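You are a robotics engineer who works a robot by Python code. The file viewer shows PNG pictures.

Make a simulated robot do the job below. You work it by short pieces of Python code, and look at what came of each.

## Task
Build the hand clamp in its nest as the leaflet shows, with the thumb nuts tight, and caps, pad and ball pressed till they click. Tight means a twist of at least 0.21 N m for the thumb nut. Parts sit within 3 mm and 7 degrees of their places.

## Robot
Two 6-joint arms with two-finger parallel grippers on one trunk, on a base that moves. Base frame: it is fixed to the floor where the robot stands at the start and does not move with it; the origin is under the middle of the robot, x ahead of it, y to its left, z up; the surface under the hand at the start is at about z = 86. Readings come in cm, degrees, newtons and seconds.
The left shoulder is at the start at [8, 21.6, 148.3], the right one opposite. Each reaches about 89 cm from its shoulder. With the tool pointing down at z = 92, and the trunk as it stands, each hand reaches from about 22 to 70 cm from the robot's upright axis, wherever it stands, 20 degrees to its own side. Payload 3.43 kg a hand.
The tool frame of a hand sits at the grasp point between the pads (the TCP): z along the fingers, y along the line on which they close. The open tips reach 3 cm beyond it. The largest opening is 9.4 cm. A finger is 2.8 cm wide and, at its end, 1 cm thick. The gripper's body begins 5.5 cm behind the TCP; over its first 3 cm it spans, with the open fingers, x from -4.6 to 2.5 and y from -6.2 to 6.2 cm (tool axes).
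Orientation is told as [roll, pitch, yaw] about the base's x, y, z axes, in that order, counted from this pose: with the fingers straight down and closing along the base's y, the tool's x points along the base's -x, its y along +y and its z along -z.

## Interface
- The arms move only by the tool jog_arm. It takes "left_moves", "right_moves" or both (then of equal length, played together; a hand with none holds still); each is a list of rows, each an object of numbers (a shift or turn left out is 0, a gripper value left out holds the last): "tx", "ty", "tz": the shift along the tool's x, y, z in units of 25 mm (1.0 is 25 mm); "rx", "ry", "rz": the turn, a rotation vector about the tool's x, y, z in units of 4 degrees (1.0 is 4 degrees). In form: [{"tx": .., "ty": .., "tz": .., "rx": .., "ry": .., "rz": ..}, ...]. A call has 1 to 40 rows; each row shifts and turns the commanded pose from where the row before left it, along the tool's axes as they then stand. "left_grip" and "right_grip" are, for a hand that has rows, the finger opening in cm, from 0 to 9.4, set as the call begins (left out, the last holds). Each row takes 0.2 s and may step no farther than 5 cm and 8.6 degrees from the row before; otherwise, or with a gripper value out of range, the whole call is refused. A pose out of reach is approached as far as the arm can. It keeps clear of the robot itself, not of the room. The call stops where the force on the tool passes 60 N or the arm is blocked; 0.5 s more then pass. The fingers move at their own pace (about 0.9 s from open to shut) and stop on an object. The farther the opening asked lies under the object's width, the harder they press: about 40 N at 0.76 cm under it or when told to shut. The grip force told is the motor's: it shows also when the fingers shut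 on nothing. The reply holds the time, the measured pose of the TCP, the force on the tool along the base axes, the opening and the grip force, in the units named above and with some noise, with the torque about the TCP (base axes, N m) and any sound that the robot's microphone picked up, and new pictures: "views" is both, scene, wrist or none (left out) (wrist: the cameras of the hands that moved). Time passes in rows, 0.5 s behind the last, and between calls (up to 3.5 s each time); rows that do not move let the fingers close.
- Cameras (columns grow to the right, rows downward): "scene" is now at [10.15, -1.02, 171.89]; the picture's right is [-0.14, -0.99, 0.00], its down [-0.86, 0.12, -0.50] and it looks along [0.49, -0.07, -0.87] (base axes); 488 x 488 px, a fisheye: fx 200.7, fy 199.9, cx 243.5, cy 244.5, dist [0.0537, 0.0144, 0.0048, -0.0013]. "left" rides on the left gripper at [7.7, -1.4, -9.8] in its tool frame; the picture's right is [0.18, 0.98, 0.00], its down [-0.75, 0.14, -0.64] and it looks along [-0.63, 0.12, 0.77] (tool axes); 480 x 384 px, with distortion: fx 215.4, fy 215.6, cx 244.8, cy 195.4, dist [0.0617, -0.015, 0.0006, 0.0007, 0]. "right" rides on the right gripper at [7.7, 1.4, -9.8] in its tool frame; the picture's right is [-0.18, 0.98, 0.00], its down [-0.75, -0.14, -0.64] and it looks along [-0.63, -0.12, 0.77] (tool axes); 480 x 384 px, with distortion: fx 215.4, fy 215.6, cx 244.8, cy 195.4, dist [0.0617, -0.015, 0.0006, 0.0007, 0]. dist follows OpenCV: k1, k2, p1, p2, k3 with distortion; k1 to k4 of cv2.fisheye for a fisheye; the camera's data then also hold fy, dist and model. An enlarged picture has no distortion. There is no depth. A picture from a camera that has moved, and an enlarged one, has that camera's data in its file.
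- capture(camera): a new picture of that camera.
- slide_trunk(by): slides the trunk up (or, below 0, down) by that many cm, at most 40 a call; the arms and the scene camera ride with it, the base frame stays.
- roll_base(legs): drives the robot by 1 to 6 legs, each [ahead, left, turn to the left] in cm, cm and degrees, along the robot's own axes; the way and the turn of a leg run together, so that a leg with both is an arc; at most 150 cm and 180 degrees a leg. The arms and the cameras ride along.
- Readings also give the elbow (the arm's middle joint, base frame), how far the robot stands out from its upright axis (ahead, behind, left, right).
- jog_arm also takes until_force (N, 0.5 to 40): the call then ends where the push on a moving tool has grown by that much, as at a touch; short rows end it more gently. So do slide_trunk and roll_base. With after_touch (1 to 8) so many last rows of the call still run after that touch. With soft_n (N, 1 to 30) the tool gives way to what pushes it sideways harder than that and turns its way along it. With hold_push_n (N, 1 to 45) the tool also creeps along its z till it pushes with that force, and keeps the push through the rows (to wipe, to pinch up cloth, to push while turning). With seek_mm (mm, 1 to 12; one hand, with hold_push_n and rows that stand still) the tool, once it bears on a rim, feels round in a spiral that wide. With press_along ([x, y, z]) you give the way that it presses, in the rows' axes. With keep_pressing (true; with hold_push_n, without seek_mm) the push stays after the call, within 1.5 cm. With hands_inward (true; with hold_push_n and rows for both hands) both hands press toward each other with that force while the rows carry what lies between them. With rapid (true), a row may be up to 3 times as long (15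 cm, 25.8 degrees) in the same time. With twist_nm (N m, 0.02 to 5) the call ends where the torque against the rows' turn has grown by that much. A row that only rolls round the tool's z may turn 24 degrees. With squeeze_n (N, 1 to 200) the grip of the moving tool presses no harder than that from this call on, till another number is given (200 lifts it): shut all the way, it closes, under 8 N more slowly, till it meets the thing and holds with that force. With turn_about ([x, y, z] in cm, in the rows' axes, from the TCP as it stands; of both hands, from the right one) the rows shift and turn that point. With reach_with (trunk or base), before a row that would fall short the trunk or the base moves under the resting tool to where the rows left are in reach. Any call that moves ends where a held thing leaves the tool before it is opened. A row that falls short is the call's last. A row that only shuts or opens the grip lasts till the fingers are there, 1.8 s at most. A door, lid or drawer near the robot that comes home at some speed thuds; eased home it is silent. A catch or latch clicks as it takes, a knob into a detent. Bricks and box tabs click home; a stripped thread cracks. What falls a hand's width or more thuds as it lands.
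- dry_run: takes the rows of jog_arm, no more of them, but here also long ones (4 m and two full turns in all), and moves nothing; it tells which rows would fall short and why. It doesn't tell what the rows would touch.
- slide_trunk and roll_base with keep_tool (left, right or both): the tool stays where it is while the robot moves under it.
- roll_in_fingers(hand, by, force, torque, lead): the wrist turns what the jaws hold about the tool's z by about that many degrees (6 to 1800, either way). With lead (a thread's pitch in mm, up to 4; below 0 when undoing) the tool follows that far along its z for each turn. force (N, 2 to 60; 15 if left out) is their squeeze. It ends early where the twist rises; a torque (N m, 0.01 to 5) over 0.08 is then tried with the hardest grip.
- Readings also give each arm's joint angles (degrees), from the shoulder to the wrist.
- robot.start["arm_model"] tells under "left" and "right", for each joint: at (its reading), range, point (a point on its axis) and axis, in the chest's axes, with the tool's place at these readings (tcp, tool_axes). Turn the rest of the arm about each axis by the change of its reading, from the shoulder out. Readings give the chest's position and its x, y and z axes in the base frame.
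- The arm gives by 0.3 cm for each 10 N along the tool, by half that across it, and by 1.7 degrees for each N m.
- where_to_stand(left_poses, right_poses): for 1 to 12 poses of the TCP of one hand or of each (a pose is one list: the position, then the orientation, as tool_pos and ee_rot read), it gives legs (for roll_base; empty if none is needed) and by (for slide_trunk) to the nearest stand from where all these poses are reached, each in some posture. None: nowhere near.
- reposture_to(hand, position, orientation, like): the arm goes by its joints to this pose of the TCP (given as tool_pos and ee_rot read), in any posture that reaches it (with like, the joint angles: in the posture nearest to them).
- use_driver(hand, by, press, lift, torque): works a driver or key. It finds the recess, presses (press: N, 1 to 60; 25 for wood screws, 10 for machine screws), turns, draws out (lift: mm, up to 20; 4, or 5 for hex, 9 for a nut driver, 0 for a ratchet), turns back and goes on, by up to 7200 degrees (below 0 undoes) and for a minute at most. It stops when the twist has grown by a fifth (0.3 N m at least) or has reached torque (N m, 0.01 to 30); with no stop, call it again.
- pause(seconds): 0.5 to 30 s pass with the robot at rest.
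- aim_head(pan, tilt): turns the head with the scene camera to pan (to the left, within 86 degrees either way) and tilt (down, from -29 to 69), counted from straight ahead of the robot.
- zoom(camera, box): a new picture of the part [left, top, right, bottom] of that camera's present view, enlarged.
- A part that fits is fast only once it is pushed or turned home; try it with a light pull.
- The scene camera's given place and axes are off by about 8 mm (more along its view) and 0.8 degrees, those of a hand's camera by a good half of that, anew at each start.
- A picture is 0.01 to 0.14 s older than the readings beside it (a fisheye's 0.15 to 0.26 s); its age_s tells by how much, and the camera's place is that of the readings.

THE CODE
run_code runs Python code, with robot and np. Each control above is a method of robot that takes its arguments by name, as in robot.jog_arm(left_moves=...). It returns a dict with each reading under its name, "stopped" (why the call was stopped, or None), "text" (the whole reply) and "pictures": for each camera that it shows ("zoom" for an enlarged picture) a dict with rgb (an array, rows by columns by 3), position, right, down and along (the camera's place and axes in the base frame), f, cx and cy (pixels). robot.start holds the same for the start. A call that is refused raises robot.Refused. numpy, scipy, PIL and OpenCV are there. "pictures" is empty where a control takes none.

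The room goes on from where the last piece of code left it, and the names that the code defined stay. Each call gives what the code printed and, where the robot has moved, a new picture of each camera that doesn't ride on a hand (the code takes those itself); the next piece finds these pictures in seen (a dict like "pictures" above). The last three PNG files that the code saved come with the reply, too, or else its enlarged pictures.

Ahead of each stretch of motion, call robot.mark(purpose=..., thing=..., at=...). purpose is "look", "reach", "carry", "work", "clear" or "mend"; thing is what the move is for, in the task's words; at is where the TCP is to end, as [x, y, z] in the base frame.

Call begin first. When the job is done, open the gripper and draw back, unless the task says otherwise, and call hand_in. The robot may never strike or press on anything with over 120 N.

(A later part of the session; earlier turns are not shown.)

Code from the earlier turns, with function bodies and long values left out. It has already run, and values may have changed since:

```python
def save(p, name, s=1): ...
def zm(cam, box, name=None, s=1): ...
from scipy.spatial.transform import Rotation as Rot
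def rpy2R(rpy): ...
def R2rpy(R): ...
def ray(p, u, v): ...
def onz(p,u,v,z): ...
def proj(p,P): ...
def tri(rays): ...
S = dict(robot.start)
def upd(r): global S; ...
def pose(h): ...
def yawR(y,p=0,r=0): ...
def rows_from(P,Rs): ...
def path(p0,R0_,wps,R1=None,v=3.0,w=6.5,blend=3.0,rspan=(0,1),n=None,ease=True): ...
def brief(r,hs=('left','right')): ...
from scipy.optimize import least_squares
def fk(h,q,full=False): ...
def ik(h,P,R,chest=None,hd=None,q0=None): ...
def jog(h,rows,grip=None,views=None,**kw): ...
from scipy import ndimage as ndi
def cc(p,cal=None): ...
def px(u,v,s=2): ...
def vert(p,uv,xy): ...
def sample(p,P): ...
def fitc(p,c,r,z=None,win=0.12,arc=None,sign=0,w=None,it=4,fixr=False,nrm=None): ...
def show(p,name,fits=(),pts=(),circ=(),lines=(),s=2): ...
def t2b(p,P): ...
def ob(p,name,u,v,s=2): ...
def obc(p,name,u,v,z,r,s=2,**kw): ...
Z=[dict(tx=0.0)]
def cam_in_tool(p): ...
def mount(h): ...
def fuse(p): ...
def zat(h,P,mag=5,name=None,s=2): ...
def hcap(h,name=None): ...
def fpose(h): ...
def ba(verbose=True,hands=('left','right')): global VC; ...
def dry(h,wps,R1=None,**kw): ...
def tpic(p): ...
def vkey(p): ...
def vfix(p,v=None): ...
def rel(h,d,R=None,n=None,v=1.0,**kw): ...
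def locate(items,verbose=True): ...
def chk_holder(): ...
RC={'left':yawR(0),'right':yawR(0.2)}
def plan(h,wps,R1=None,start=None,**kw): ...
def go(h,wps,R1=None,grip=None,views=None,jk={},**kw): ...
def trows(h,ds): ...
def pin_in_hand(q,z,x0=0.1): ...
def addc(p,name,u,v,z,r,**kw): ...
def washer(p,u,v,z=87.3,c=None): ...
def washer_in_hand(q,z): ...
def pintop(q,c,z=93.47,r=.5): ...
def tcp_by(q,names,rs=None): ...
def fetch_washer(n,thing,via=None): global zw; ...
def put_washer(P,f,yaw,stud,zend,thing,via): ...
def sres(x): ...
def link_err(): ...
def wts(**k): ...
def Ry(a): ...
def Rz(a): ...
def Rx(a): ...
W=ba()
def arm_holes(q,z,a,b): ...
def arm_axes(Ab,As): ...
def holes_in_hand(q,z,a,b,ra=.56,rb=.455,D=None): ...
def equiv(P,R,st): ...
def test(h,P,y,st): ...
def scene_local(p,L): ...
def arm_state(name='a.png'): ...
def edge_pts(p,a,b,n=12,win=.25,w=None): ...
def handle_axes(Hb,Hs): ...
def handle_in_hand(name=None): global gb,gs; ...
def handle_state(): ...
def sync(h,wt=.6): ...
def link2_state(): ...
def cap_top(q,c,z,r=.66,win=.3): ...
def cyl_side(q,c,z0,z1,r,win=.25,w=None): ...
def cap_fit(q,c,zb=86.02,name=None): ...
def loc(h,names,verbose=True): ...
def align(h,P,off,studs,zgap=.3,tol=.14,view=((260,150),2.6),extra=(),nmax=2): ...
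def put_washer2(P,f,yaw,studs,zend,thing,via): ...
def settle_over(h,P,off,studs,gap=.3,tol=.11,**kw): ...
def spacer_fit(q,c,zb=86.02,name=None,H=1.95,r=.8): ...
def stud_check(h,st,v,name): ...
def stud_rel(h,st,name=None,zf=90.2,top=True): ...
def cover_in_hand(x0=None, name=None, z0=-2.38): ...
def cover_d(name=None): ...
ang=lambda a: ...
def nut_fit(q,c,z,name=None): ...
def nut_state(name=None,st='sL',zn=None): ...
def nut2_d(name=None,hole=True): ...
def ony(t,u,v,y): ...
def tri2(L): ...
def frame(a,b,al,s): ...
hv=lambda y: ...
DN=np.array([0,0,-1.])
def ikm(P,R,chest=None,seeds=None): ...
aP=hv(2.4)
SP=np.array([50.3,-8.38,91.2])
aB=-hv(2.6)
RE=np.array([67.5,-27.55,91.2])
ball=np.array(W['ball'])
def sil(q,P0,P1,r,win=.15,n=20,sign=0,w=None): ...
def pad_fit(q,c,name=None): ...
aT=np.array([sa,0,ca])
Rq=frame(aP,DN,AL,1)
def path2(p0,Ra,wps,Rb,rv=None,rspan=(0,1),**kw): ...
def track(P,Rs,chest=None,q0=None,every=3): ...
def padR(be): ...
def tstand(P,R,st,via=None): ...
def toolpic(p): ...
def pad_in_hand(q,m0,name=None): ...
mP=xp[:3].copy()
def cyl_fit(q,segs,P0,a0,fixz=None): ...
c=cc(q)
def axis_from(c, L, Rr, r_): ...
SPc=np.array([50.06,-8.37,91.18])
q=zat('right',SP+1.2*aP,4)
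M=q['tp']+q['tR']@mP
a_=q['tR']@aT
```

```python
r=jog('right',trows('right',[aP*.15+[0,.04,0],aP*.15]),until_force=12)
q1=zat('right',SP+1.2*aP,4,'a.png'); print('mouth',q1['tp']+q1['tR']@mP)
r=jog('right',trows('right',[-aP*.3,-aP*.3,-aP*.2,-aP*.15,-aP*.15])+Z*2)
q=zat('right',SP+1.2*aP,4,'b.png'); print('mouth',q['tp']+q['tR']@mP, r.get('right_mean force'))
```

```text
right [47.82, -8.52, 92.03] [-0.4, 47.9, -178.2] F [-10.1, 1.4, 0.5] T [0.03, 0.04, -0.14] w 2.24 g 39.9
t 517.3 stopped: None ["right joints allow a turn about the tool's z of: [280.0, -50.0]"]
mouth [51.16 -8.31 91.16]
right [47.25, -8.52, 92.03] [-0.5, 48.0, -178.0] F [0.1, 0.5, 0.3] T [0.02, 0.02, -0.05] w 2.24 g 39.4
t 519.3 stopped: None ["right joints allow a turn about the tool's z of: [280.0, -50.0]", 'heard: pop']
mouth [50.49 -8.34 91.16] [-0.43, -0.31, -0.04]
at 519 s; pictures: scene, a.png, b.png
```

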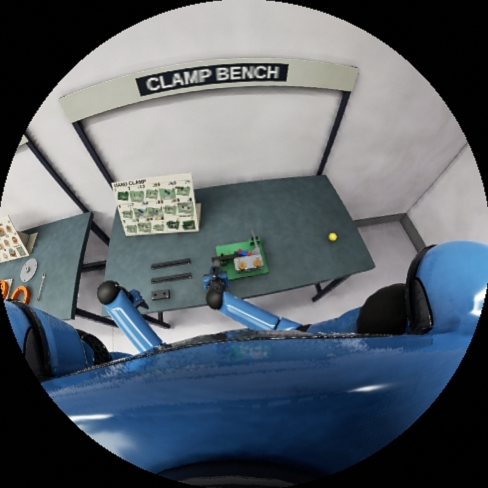

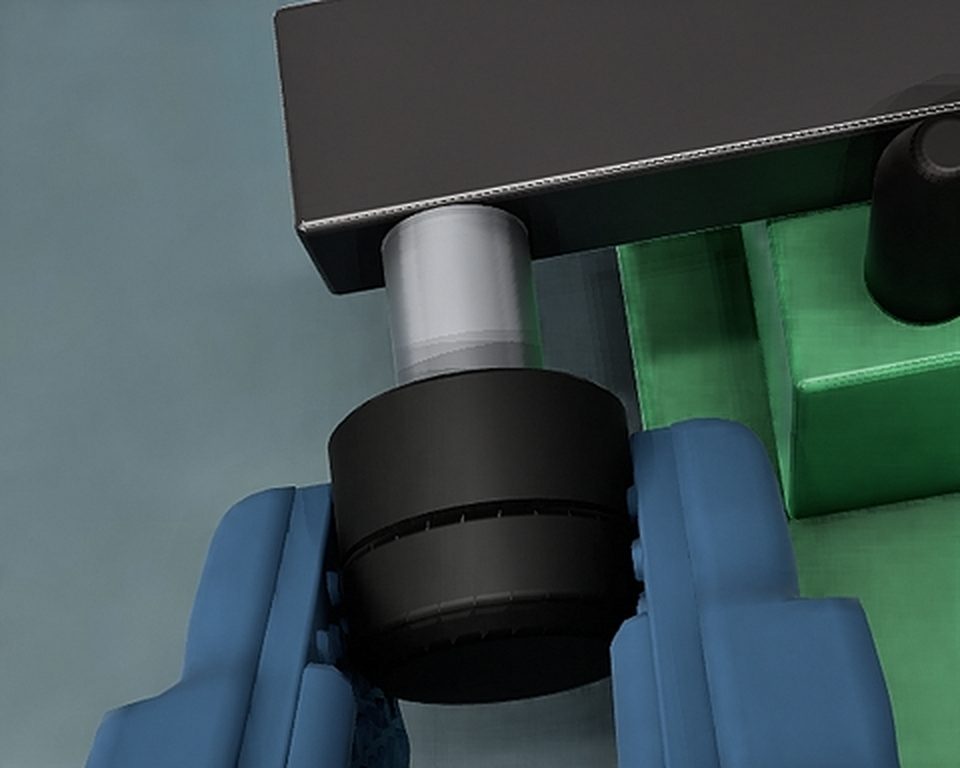

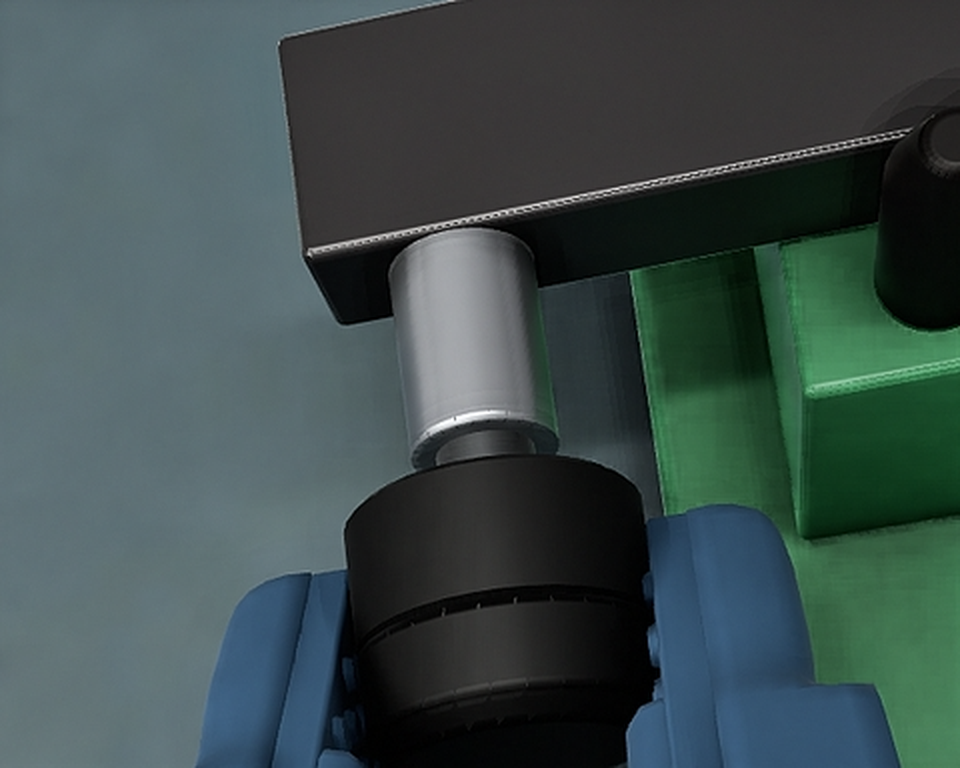

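```python
robot.mark(purpose='mend',thing='pad',at=list(map(float,SPc+1.1*aP-Rq@mP)))
r=jog('right',trows('right',[-aP*.35,-aP*.35]))
q=zat('right',SP+.9*aP,6); M=q['tp']+q['tR']@mP; a_=q['tR']@aT; print('mouth',M,a_)
show(q,'a.png',lines=[[M-a_*.5,M+a_*3]],pts=[SPc+[0,0,0],SPc+aP*1.01]);
```

```text
right [46.47, -8.63, 92.01] [-0.5, 48.0, -178.0] F [0.2, 0.4, 0.1] T [-0.06, -0.01, -0.05] w 2.24 g 39.9
t 519.9 stopped: None ["right joints allow a turn about the tool's z of: [280.0, -50.0]"]
mouth [49.81 -8.43 91.15] [1.   0.04 0.  ]
at 520 s; pictures: scene, a.png
```

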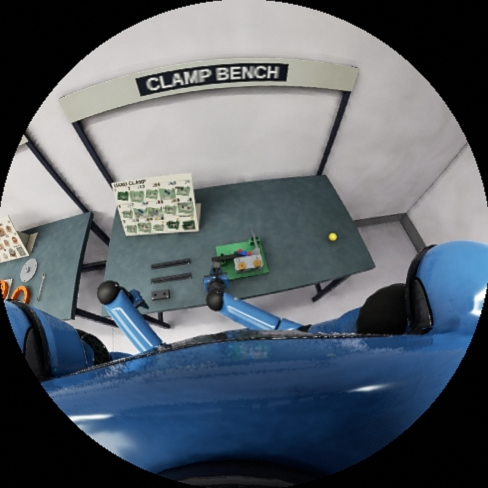

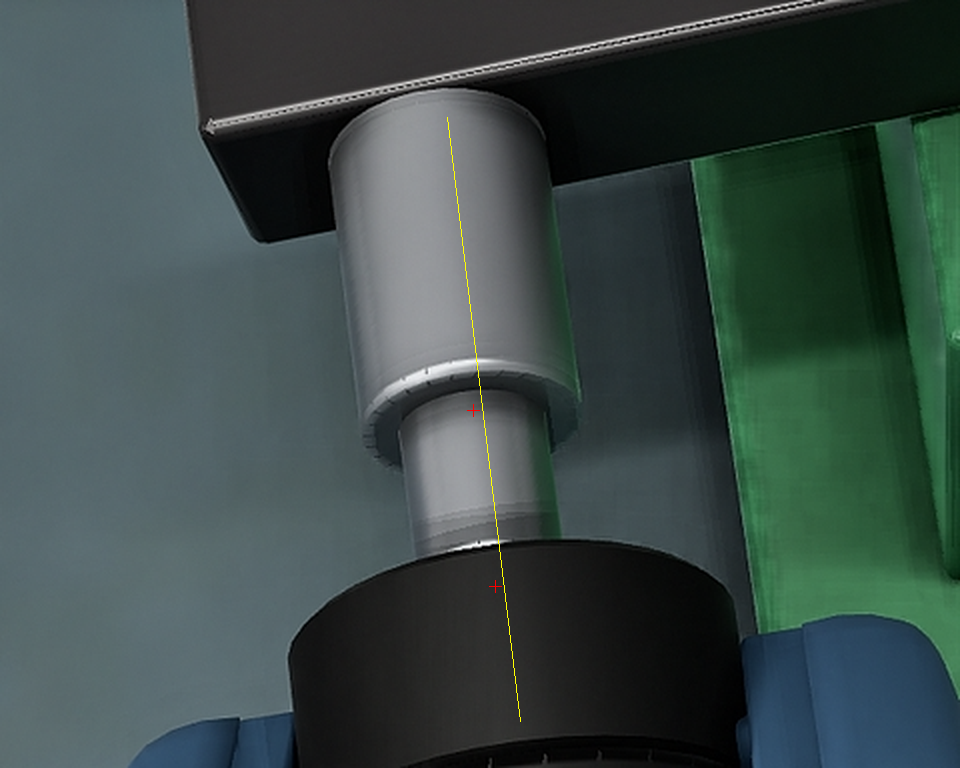

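```python
robot.mark(purpose='work',thing='pad',at=list(map(float,SPc+1.1*aP-Rq@mP)))
r=jog('right',trows('right',[aP*.1+[0,.06,0]]+[aP*.2]*9),until_force=14)
q=zat('right',SP+1.2*aP,4,'a.png'); print('mouth',q['tp']+q['tR']@mP)
```

```text
right [47.9, -8.55, 92.03] [-0.4, 48.0, -178.2] F [-10.9, 2.1, 1.7] T [0.01, 0.08, -0.17] w 2.24 g 39.4
t 522.3 stopped: None ["right joints allow a turn about the tool's z of: [280.0, -50.0]", 'heard: snap']
mouth [51.19 -8.33 91.23]
at 522 s; pictures: scene, a.png
```

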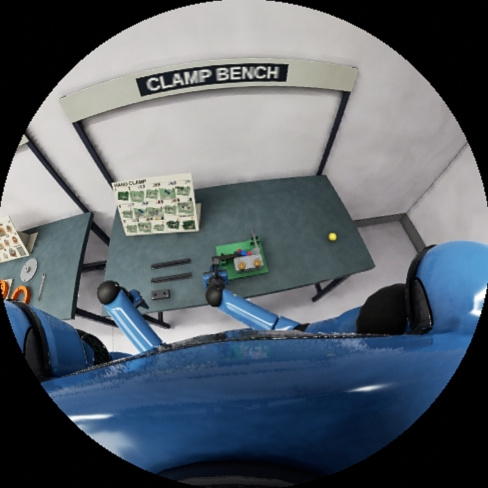

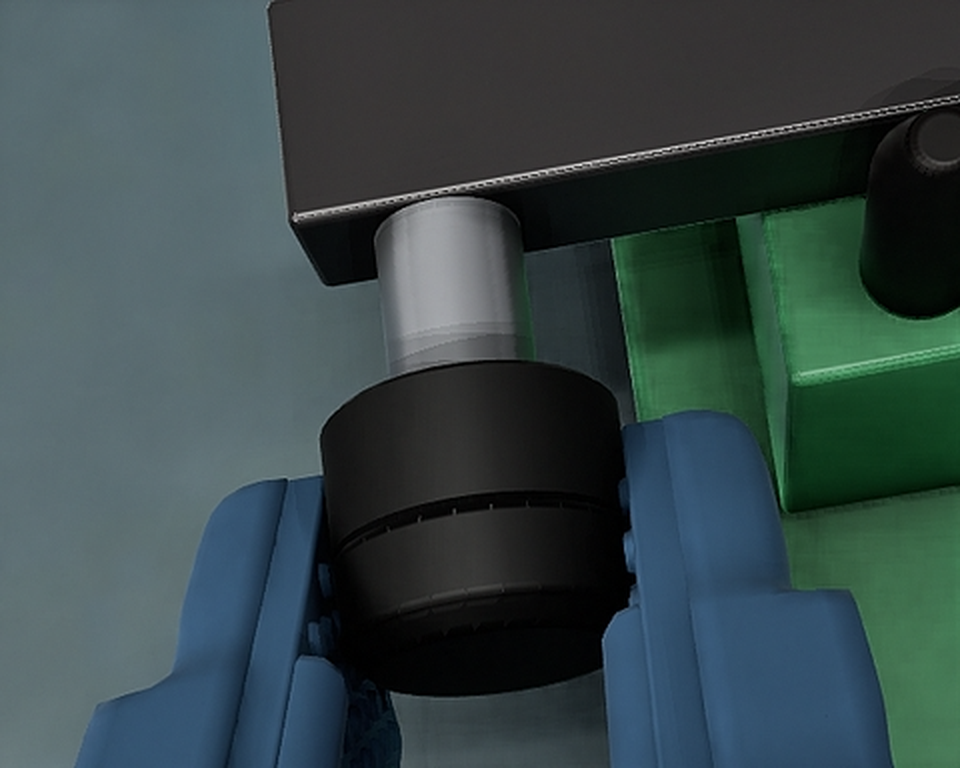

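```python
r=jog('right',trows('right',[-aP*.22,-aP*.2])+Z*2); print(r.get('right_mean force'))
f0=np.array(r['right_mean force'])@aP
if f0<1.5:
    r=jog('right',trows('right',[-aP*.05]*7),until_force=float(np.clip(2.0-f0,1.5,5)))
q=zat('right',SP+1.2*aP,4,'a.png'); print('mouth',q['tp']+q['tR']@mP,r.get('right_mean force'))
```

```text
right [47.89, -8.56, 92.03] [-0.4, 48.0, -178.1] F [-2.6, 1.4, 0.2] T [0.05, 0.07, -0.08] w 2.24 g 39.6
t 523.2 stopped: None ["right joints allow a turn about the tool's z of: [280.0, -50.0]"]
[-3.87, 1.41, 0.49]
right [47.74, -8.5, 92.02] [-0.4, 48.1, -178.0] F [2.4, -1.6, 0.8] T [-0.04, -0.04, 0.08] w 2.24 g 40.3
t 525.4 stopped: None ["right joints allow a turn about the tool's z of: [280.0, -50.0]"]
mouth [51.02 -8.31 91.18] None
at 525 s; pictures: scene, a.png
```

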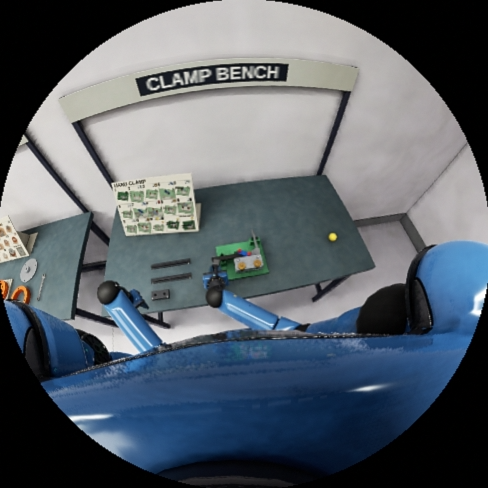

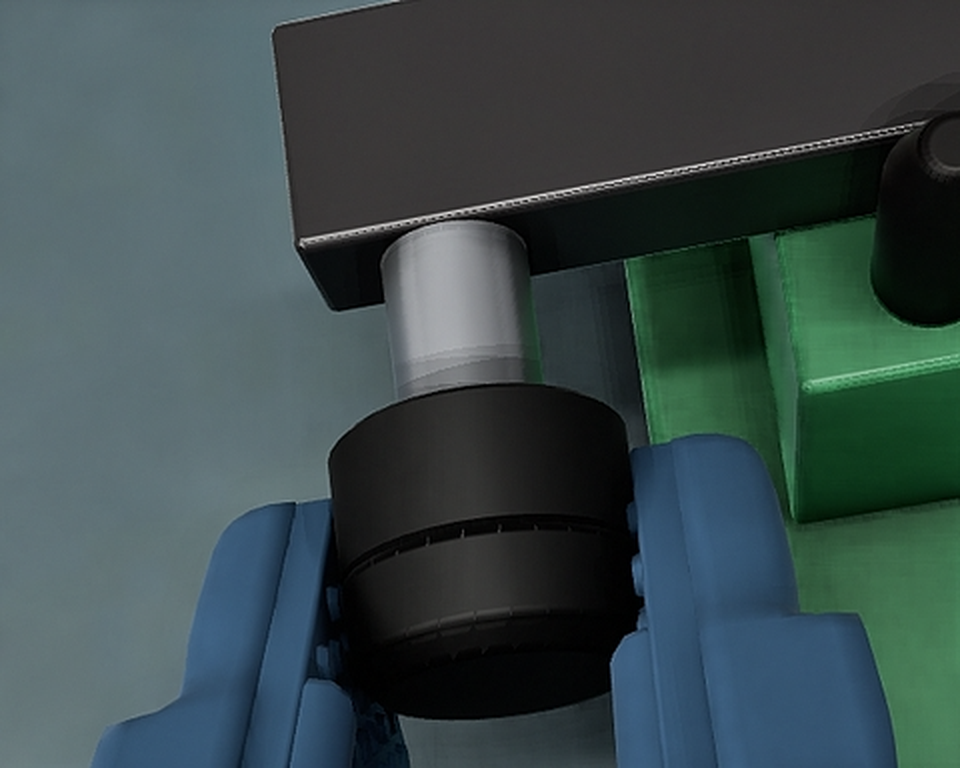

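```python
def ballR(al,be): return frame(aB,Rot.from_rotvec(-aB*be,degrees=True).apply(DN),al,-1)
res=[]
for al in (60,63):
  for bx,by in ((19,-14),(21,-14),(19,-20),(21,-20),(21,-26)):
    for dz in (0,2):
      for be in (-30,-15,0):
        R=ballR(al,be); o=[]
        for back in (.4,3.4):
            q_,e,m=ik('right',RE-aB*back-R@[0,0,2.1],R,chest=[bx+.1,by-.2,148.25+dz],hd=0,q0=[-15,35,0,45,0,-105,-160]); o.append((q_,e,m))
        if max(x[1] for x in o)<.05: res.append((min(min(x[2] for x in o),(o[1][0][3]-15)/2),al,bx,by,dz,be,o[0][0].round(0).tolist(),o[1][0].round(0).tolist()))
for x in sorted(res,key=lambda x:-x[0])[:14]: print(x)
```

```text
(7.8, 63, 21, -26, 0, 0, [-23.0, 32.0, 0.0, 50.0, 10.0, -107.0, -159.0], [-22.0, 40.0, 0.0, 34.0, 9.0, -101.0, -161.0])
(5.7, 60, 21, -14, 2, -15, [-16.0, 31.0, 0.0, 46.0, -6.0, -109.0, -164.0], [-15.0, 41.0, 0.0, 27.0, -7.0, -101.0, -163.0])
(5.5, 63, 21, -14, 2, -15, [-16.0, 28.0, 0.0, 52.0, -7.0, -110.0, -164.0], [-15.0, 36.0, 0.0, 38.0, -8.0, -104.0, -164.0])
(5.1, 63, 21, -20, 2, 0, [-17.0, 28.0, 0.0, 52.0, 7.0, -107.0, -166.0], [-16.0, 36.0, 0.0, 38.0, 6.0, -101.0, -167.0])
(4.5, 63, 19, -20, 0, 0, [-16.0, 32.0, 0.0, 50.0, 6.0, -108.0, -166.0], [-15.0, 40.0, 0.0, 34.0, 6.0, -101.0, -168.0])
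(4.3, 60, 21, -20, 2, 0, [-16.0, 31.0, 0.0, 46.0, 7.0, -107.0, -166.0], [-16.0, 42.0, 0.0, 27.0, 7.0, -98.0, -168.0])
(4.1, 63, 19, -14, 0, -15, [-15.0, 31.0, 0.0, 50.0, -8.0, -111.0, -164.0], [-15.0, 40.0, 0.0, 34.0, -8.0, -104.0, -164.0])
(3.8, 63, 21, -20, 0, 0, [-17.0, 27.0, 0.0, 58.0, 7.0, -111.0, -165.0], [-16.0, 34.0, 0.0, 46.0, 6.0, -106.0, -166.0])
(3.6, 60, 21, -20, 0, 0, [-16.0, 30.0, 0.0, 52.0, 7.0, -111.0, -165.0], [-16.0, 38.0, 0.0, 38.0, 7.0, -105.0, -167.0])
(3.5, 63, 21, -20, 0, -15, [-22.0, 31.0, 0.0, 50.0, -4.0, -112.0, -157.0], [-21.0, 40.0, 0.0, 35.0, -4.0, -105.0, -158.0])
(np.float64(3.1999999999999993), 60, 21, -20, 0, -15, [-22.0, 34.0, 0.0, 44.0, -3.0, -111.0, -157.0], [-21.0, 46.0, 0.0, 21.0, -3.0, -100.0, -158.0])
(np.float64(2.5500000000000007), 63, 21, -20, 2, -15, [-22.0, 33.0, 0.0, 43.0, -4.0, -106.0, -157.0], [-21.0, 45.0, 0.0, 20.0, -4.0, -96.0, -157.0])
(np.float64(2.4000000000000004), 63, 19, -20, 2, 0, [-16.0, 33.0, 0.0, 44.0, 6.0, -103.0, -166.0], [-15.0, 46.0, 0.0, 20.0, 6.0, -92.0, -168.0])
(np.float64(2.25), 63, 21, -26, 2, 0, [-23.0, 34.0, 0.0, 43.0, 9.0, -102.0, -160.0], [-22.0, 46.0, 0.0, 20.0, 9.0, -91.0, -163.0])
at 525 s; pictures: none, as the robot has not moved
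```

```python
AB=62; cB=np.array([-.25,0,2.1]); ch2=[21.4,-24.5,148.25]
pb=zat('scene',ball,10); show(pb,'a.png',circ=[(ball,1.9)])
for ps_ in (-30,-45,-60,-75,-90):
    R=frame(DN,hv(ps_),AB,-1); G=ball-R@cB
    print(ps_,G.round(1),[ik('right',G+[0,0,dz],R,chest=ch2,hd=0,q0=[15,-10,0,80,-50,-40,-110]) for dz in (0,5)])
Rb=frame(DN,hv(-60),AB,-1); Gb=ball-Rb@cB; Rr=ballR(AB,0); Hr=RE-aB*3.0-Rr@cB
P,Rs=path2(Gb,Rb,[Gb+[0,0,9],Hr+[.3,-5,6],Hr],Rr,rspan=(.1,.9),blend=4,n=30)
S_=dict(S); S['robot x, y, heading']=[21.3,-24.3,0]
print(track(P,Rs,chest=ch2,q0=ik('right',Gb,Rb,chest=ch2,hd=0,q0=[15,-10,0,80,-50,-40,-110])[0],every=2)); S.update(S_)
```

```text
-30 [ 57.7 -68.3  89.1] [(array([  46.3,  -22.1,    0. ,   91.6,   59.8,  -16.6, -246.5]), 0.0, -74.5), (array([  46.3,  -25.1,    0. ,  103.2,   40.9,  -22.2, -226.6]), 0.0, -54.6)]
-45 [ 58.  -68.   89.1] [(array([  30. ,  -22.1,    0. ,   91.7,  -58.1,  -15.6, -115.7]), 0.0, 43.9), (array([  30. ,  -25.2,    0. ,  103.3,  -38.8,  -21.4, -136. ]), 0.0, 36.0)]
-60 [ 58.3 -67.7  89.1] [(array([ 16.7, -18.5,   0. ,  89.2, -69.1, -40.4, -92.7]), 0.0, 47.5), (array([  16.7,  -21.4,    0. ,  100.9,  -60.4,  -44.2, -104.5]), 0.0, 44.6)]
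-75 [ 58.7 -67.5  89.1] [(array([  9.2, -12.2,   0. ,  84.3, -67.4, -60.7, -84.1]), 0.0, 53.8), (array([  9.2, -15. ,   0. ,  96.1, -63.1, -64.6, -93.4]), 0.0, 50.4)]
-90 [ 59.2 -67.5  89.1] [(array([  6.3,  -4.5,   0. ,  77. , -64.5, -76.4, -77.1]), 0.0, 38.6), (array([  6.3,  -7.3,   0. ,  89.2, -62.8, -80.7, -85.8]), 0.0, 34.3)]
0 [ 58.3 -67.7  89.1] [ 17. -18.   0.  89. -69. -40. -93.] 0.0 47.5
2 [ 58.3 -67.7  89.7] [ 17. -19.   0.  91. -68. -41. -94.] 0.0 47.1
4 [ 58.3 -67.7  91.6] [ 17. -20.   0.  95. -65. -42. -99.] 0.0 45.9
6 [ 58.3 -67.7  94.6] [  17.  -22.    0.  102.  -59.  -45. -107.] 0.0 44.4
8 [ 59.1 -65.6  97.9] [  15.  -22.    0.  113.  -42.  -55. -129.] 0.0 34.2
10 [ 60.8 -61.2  98.3] [   8.  -19.    0.  116.  -35.  -69. -139.] 0.0 31.3
12 [ 62.5 -56.8  98.4] [   2.  -14.    0.  116.  -29.  -82. -146.] 0.0 26.3
14 [ 64.2 -52.4  98.5] [  -3.   -7.    0.  113.  -23.  -94. -151.] 0.0 21.0
16 [ 66.  -48.   98.6] [  -6.   -0.    0.  108.  -18. -104. -155.] 0.0 11.4
18 [ 67.7 -43.5  98.7] [ -10.    7.    0.  100.  -12. -111. -158.] 0.0 3.6
20 [ 69.4 -39.1  98.8] [ -12.   15.    0.   89.   -5. -117. -159.] 0.0 -1.6
22 [ 71.1 -34.7  98.8] [ -15.   24.    0.   75.    2. -119. -161.] 0.0 -3.8
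24 [ 71.8 -31.   97.1] [ -17.   32.    0.   56.    7. -115. -164.] 0.0 -0.3
26 [ 71.8 -28.9  94.8] [ -19.   35.    0.   47.    8. -109. -163.] 0.0 5.8
28 [ 71.7 -27.7  93.4] [ -20.   37.    0.   41.    8. -105. -163.] 0.0 9.4
30 [ 71.7 -27.4  92.9] [ -20.   38.    0.   38.    8. -103. -162.] 0.0 9.6
-3.8
at 525 s; pictures: a.png
```

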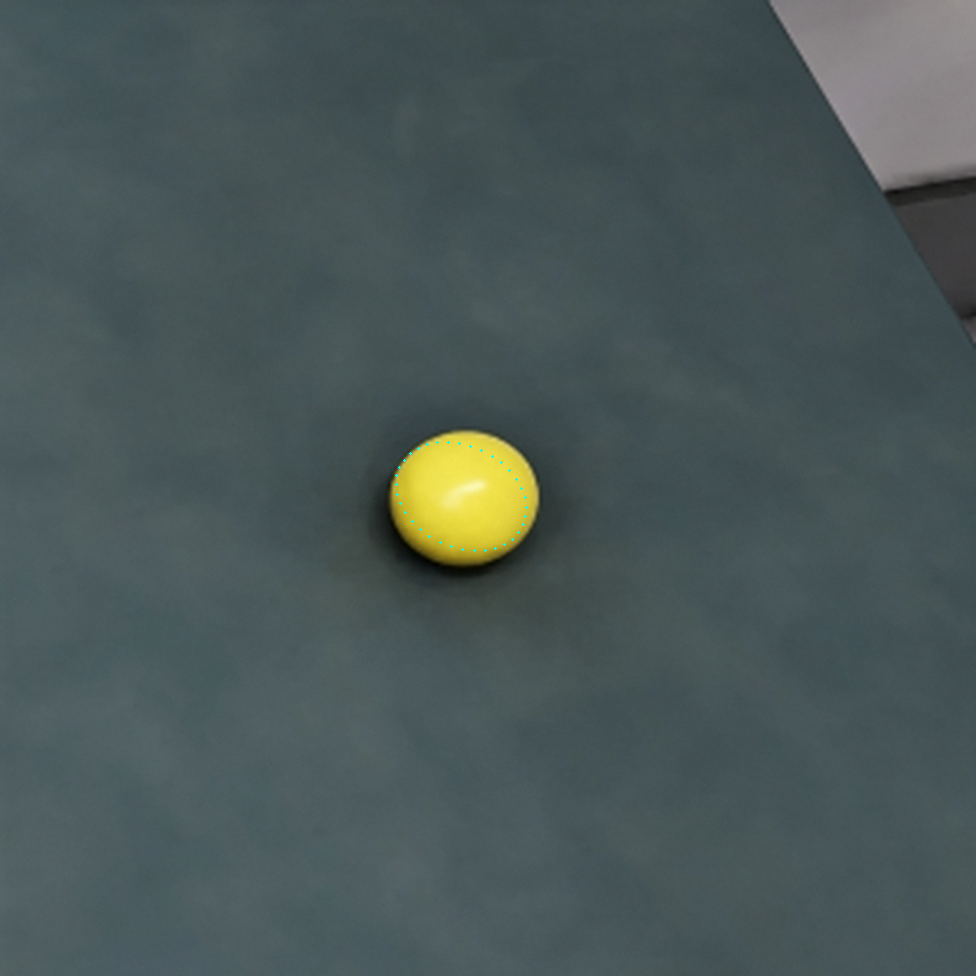

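```python
sync('right'); pr=fpose('right')[0]
shift=np.array([21.3-3.91,-24.2+14.07,0]); Hb=Gb+[0,0,5.2]-shift
wps=[pr+[-2.2,-.1,3.2],[45.5,-14,100.2],[43,-40,100.2],Hb]
P,Rs=path2(pr,RC['right'],wps,Rb,rspan=(.16,.95),blend=3,v=3.2)
track(P,Rs,every=4); rows=rows_from(P,Rs); t=robot.dry_run(right_moves=rows)['text']; print(len(rows),t)
if 'every row' in t:
    robot.mark(purpose='clear',thing='pad',at=[45.5,-14,100.2])
    jog('right',Z,grip=3.3)
    zat('right',SP+1.2*aP,4,'a.png')
```

```text
0 [47.7 -8.4 92. ] [ -52.   -3.    0.   88.  -42.  -58. -116.] 0.0 54.7
4 [45.7 -9.1 95.4] [ -54.   -6.    0.   98.  -41.  -64. -118.] 0.0 49.1
8 [ 45.1 -18.5 100.2] [ -47.  -16.    0.  114.  -42.  -70. -122.] 0.0 32.8
12 [ 43.9 -31.  100.2] [ -35.  -24.    0.  118.  -49.  -70. -114.] 0.0 28.8
16 [ 42.6 -43.2  99.1] [ -13.  -28.    0.  116.  -54.  -61. -110.] 0.0 30.9
20 [ 41.4 -53.8  95.6] [   9.  -24.    0.  105.  -60.  -51. -103.] 0.0 41.8
24 [ 40.9 -57.6  94.3] [  18.  -22.    0.  102.  -60.  -43. -106.] 0.0 44.3
24 every row is in reach
right [47.68, -8.45, 92.03] [-0.4, 48.1, -177.9] F [0.3, 0.0, 0.1] T [0.0, 0.03, -0.01] w 3.35 g 0.1
t 526.4 stopped: None ["right joints allow a turn about the tool's z of: [280.0, -50.0]"]
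at 526 s; pictures: scene, a.png
```

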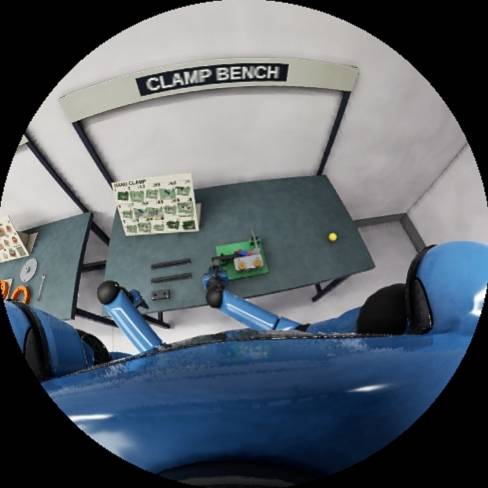

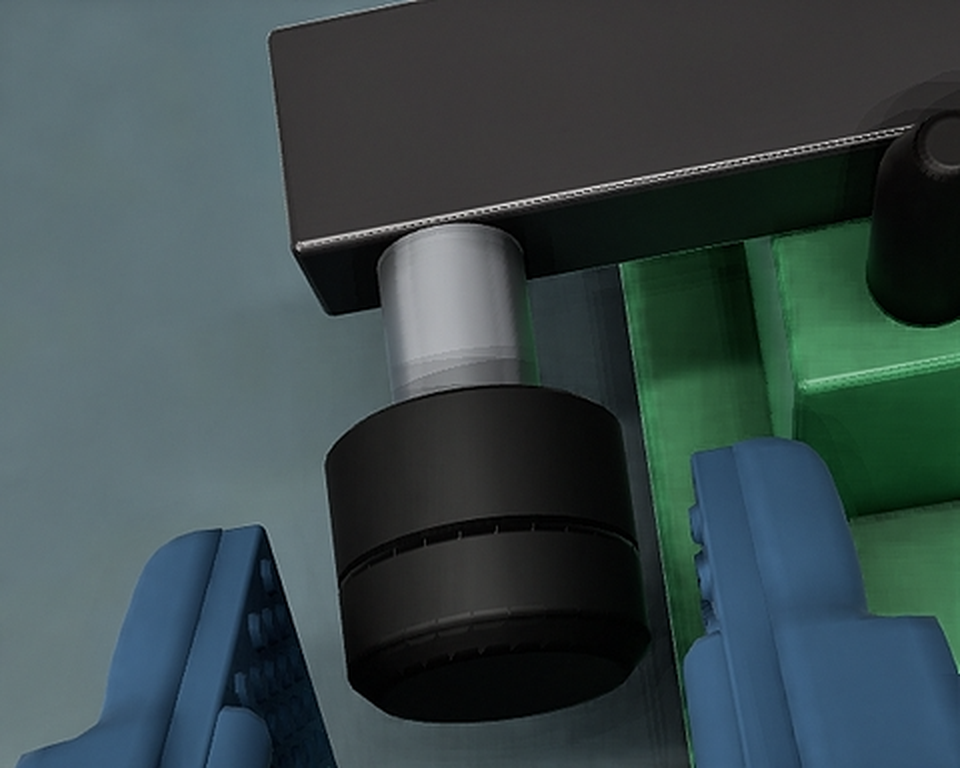

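```python
robot.mark(purpose='reach',thing='ball',at=list(map(float,Gb)))
pr=fpose('right')[0]
P,Rs=path2(pr,RC['right'],[pr+[-2.4,0,3.6]]+wps[1:],Rb,rspan=(.16,.95),blend=3,v=3.2)
r=jog('right',rows_from(P,Rs),grip=5.4); RC['right']=Rb
if r['stopped'] is None:
    h0=np.radians(S['robot x, y, heading'][2]); dxy=Rz(-np.degrees(h0))@shift
    r=upd(robot.roll_base(legs=[[float(dxy[0]),float(dxy[1]),0]])); brief(r); print(S['robot x, y, heading'])
    RC['right']=fpose('right')[1]; RC['left']=fpose('left')[1]
    hcap('right','a.png'); zat('scene',[56,-62,92],4,'b.png')
```

```text
right [40.96, -57.56, 94.28] [0.4, 62.1, 120.4] F [0.8, 0.1, 0.2] T [0.0, -0.02, 0.03] w 5.34 g 0.1
t 531.5 stopped: None ["right joints allow a turn about the tool's z of: [270.0, -60.0]"]
left [50.45, 11.88, 99.22] [-0.1, -0.3, 34.6] F [0.5, -0.4, -0.6] T [0.06, -0.02, 0.02] w 3.23 g 0.0
right [58.41, -67.94, 94.17] [0.5, 62.0, 120.3] F [-0.3, 0.4, -0.9] T [0.02, 0.0, 0.0] w 5.34 g 0.1
t 534.0 stopped: None []
[21.51, -24.3, 0.2]
at 534 s; pictures: scene, a.png, b.png
```

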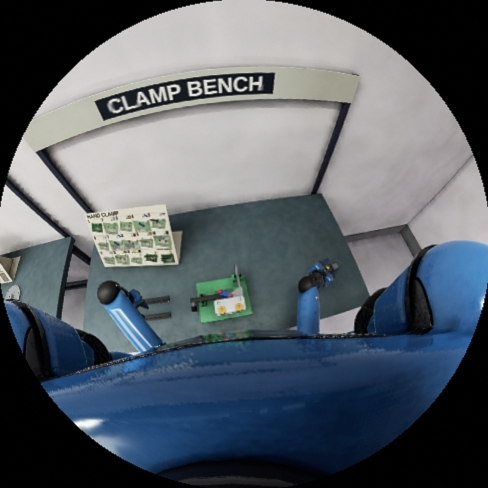

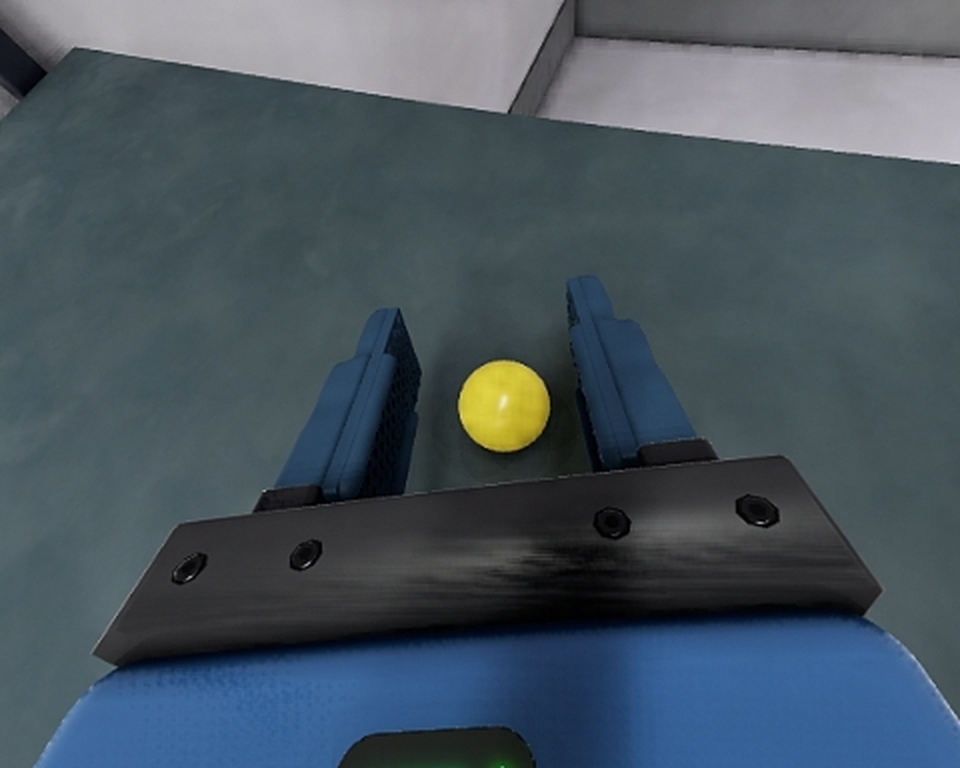

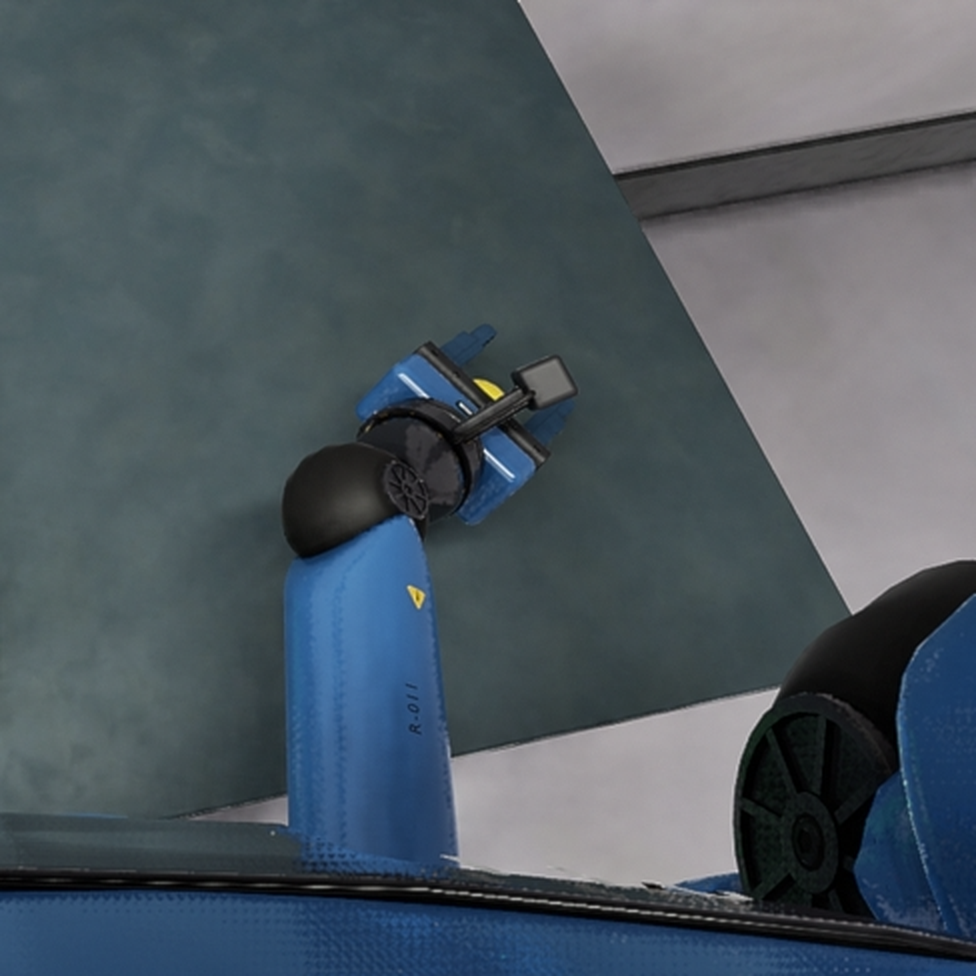

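```python
def sphere(q,C,r=1.9,win=.35,arc=(0,360),tool=False):
    c=cc(toolpic(q) if tool else q); o=c['position']
    for it in range(3):
        d=C-o; D=np.linalg.norm(d); d=d/D; e1=np.cross(c['down'],d); e1/=np.linalg.norm(e1); e2=np.cross(d,e1); rays=[]
        for t in np.radians(np.concatenate([np.arange(a,b,4) for a,b in (arc if hasattr(arc[0],'__len__') else [arc])])):
            e=e1*np.cos(t)+e2*np.sin(t); ss=np.arange(r-win,r+win,.004); I=sample(c,C+np.outer(ss,e)).reshape(len(ss),3)
            G=-ndi.gaussian_filter1d(I@np.array([1,.6,-1.]),3,order=1,mode='nearest'); v=C+ss[G.argmax()]*e-o; rays.append(v/np.linalg.norm(v))
        rays=np.array(rays)
        s=least_squares(lambda x:(np.arccos(np.clip(rays@((d+x[0]*e1+x[1]*e2)/np.linalg.norm(d+x[0]*e1+x[1]*e2)),-1,1))-x[2])*D,[0,0,r/D],loss='cauchy',f_scale=.01)
        d=d+s.x[0]*e1+s.x[1]*e2; d/=np.linalg.norm(d); C=o+d*D; r=D*np.tan(s.x[2]); win=max(.08,win/2)
    return o,d,s.x[2],float(np.median(np.abs(s.fun)))
q=zat('right',ball,6,'a.png'); o,d,ha,rms=sphere(q,ball); ballA=(o,d,ha)
for r_ in (1.8,1.85,1.9,1.95,2.0): print(r_,(o+d*r_/np.sin(ha)).round(2))
print(rms,q['tp'])
prd=zat('scene',[61,-25,91],10); show(prd,'b.png',pts=[W['pb1'],W['pb2'],W['sL'],W['sR'],RE]);
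```

```text
1.8 [ 58.79 -68.81  89.49]
1.85 [ 58.91 -68.93  89.05]
1.9 [ 59.03 -69.06  88.6 ]
1.95 [ 59.15 -69.19  88.16]
2.0 [ 59.26 -69.31  87.71]
0.003144256331430448 [ 58.26 -67.89  94.15]
at 534 s; pictures: a.png, b.png
```

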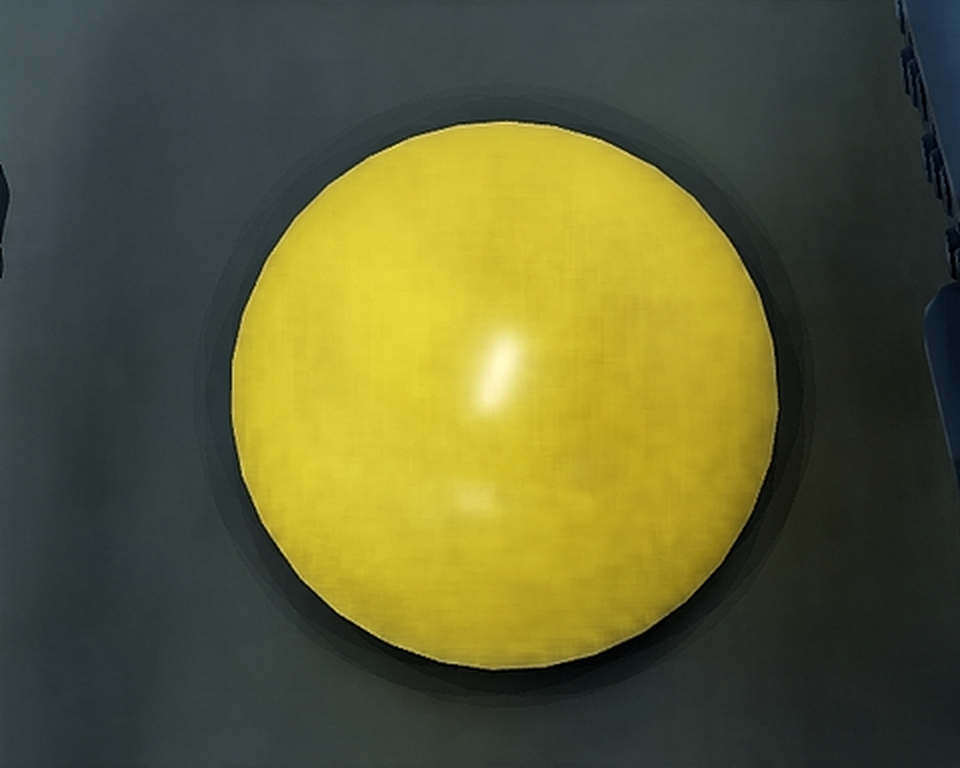

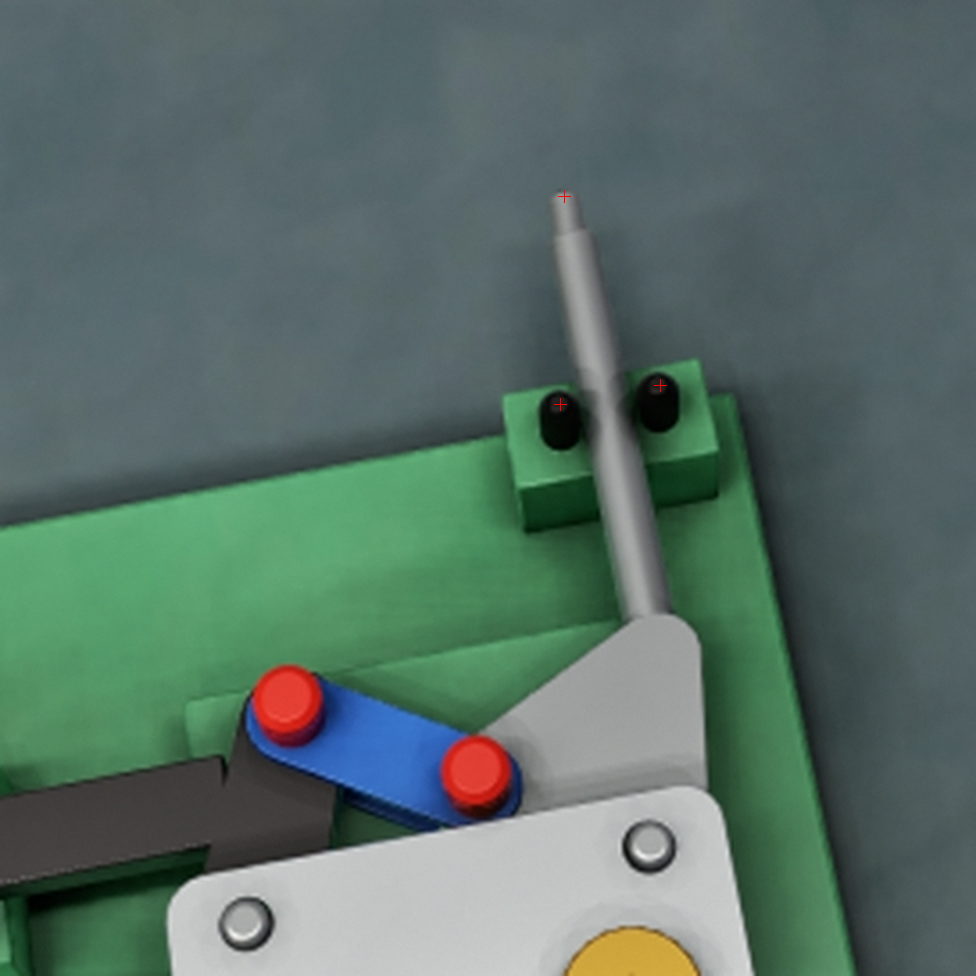

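```python
RB=1.985; ball=o+d*RB/np.sin(ha); ball[2]=87.88; cB=np.array([-.2,0,2.05]); Gb=ball-Rb@cB; print(ball,Gb)
pr=q['tp']
r=go('right',[np.r_[Gb[:2],91.5],Gb],Rb,start=pr,n=7,blend=1,jk=dict(until_force=6))
def ball_in_hand(name=None,arc=((35,145),(215,325))):
    q=zat('right',(250,172),4,name); o,d,ha,rms=sphere(q,cB,r=2.0,win=.45,arc=arc,tool=True); C=o+d*RB/np.sin(ha); print('ball in tool',C.round(3),round(rms,3),'world',(q['tp']+q['tR']@C).round(2),'tp',q['tp']); return C,q
C,q=ball_in_hand('a.png',arc=(0,360))
```

```text
[ 59.23 -69.27  87.88] [ 58.37 -67.79  89.02]
right [58.54, -67.87, 89.0] [0.5, 62.1, 120.1] F [0.1, 0.6, 0.1] T [-0.01, 0.01, 0.02] w 5.34 g 0.1
t 537.1 stopped: None ["right joints allow a turn about the tool's z of: [260.0, -80.0]"]
ball in tool [-0.26  0.05  2.11] 0.003 world [ 59.22 -69.35  87.81] tp [ 58.41 -67.81  89.03]
at 537 s; pictures: scene, a.png
```

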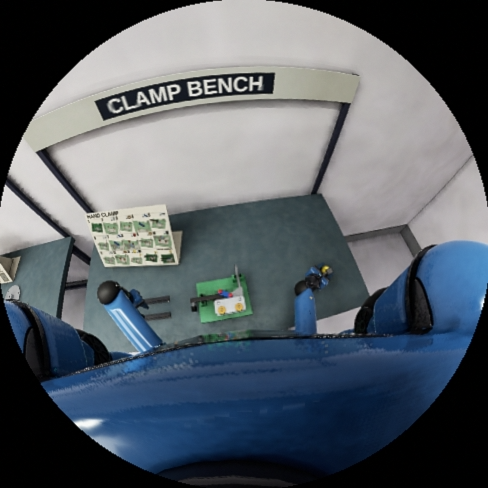

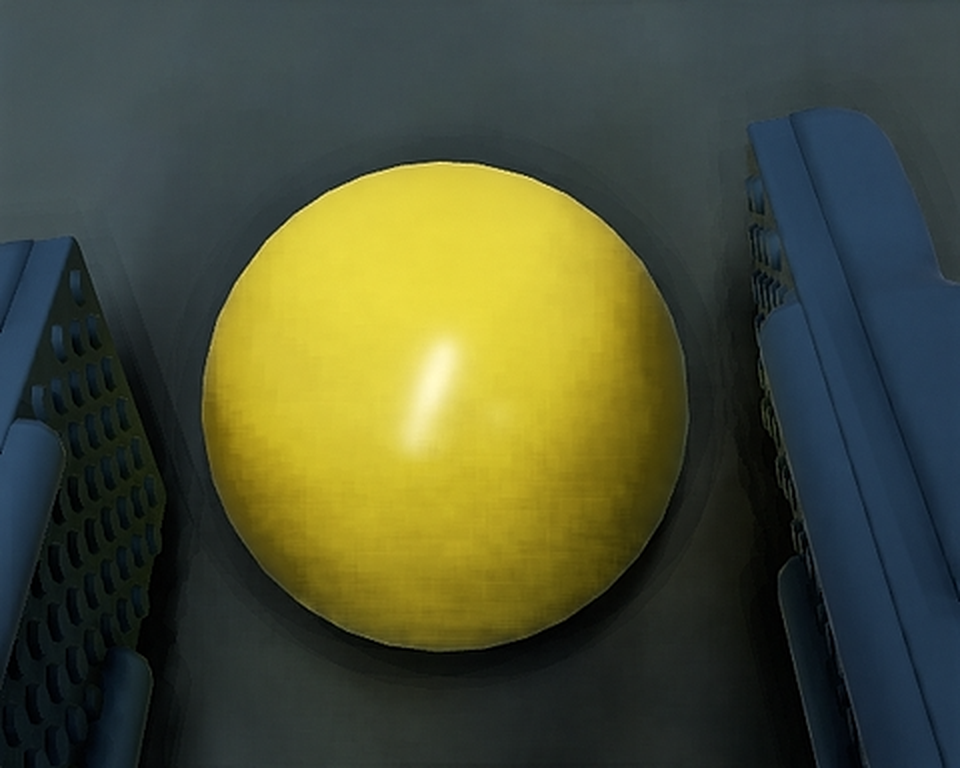

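```python
r=jog('right',Z,grip=0,squeeze_n=45)
C,q=ball_in_hand('a.png',arc=((50,130),(230,310))); aBt=q['tR'].T@DN; print(aBt,np.degrees(np.arctan2(-aBt[0],aBt[2])))
qS=scene_local(prd,dict(pb1=(559,403),pb2=(658,383)))
e_=onz(qS,*px(565,197),91.2); s_=onz(qS,*px(571,236),91.2); b_=onz(qS,*px(644,605),91.2); print(e_,s_,b_,ang(e_-b_))
```

```text
right [58.49, -67.89, 89.03] [0.6, 62.1, 120.1] F [-0.1, 0.2, 0.3] T [0.0, 0.0, 0.0] w 3.8 g 40.3
t 538.3 stopped: None ["right joints allow a turn about the tool's z of: [260.0, -80.0]"]
ball in tool [-0.3   0.    2.07] 0.001 world [ 59.28 -69.36  87.83] tp [ 58.46 -67.89  89.06]
[-0.88 -0.    0.47] 62.1272748712617
res [0.01 0.01]
[ 67.43 -27.59  91.2 ] [ 66.4 -27.6  91.2] [ 57.18 -28.05  91.2 ] 2.578961563101052
at 538 s; pictures: scene, a.png
```

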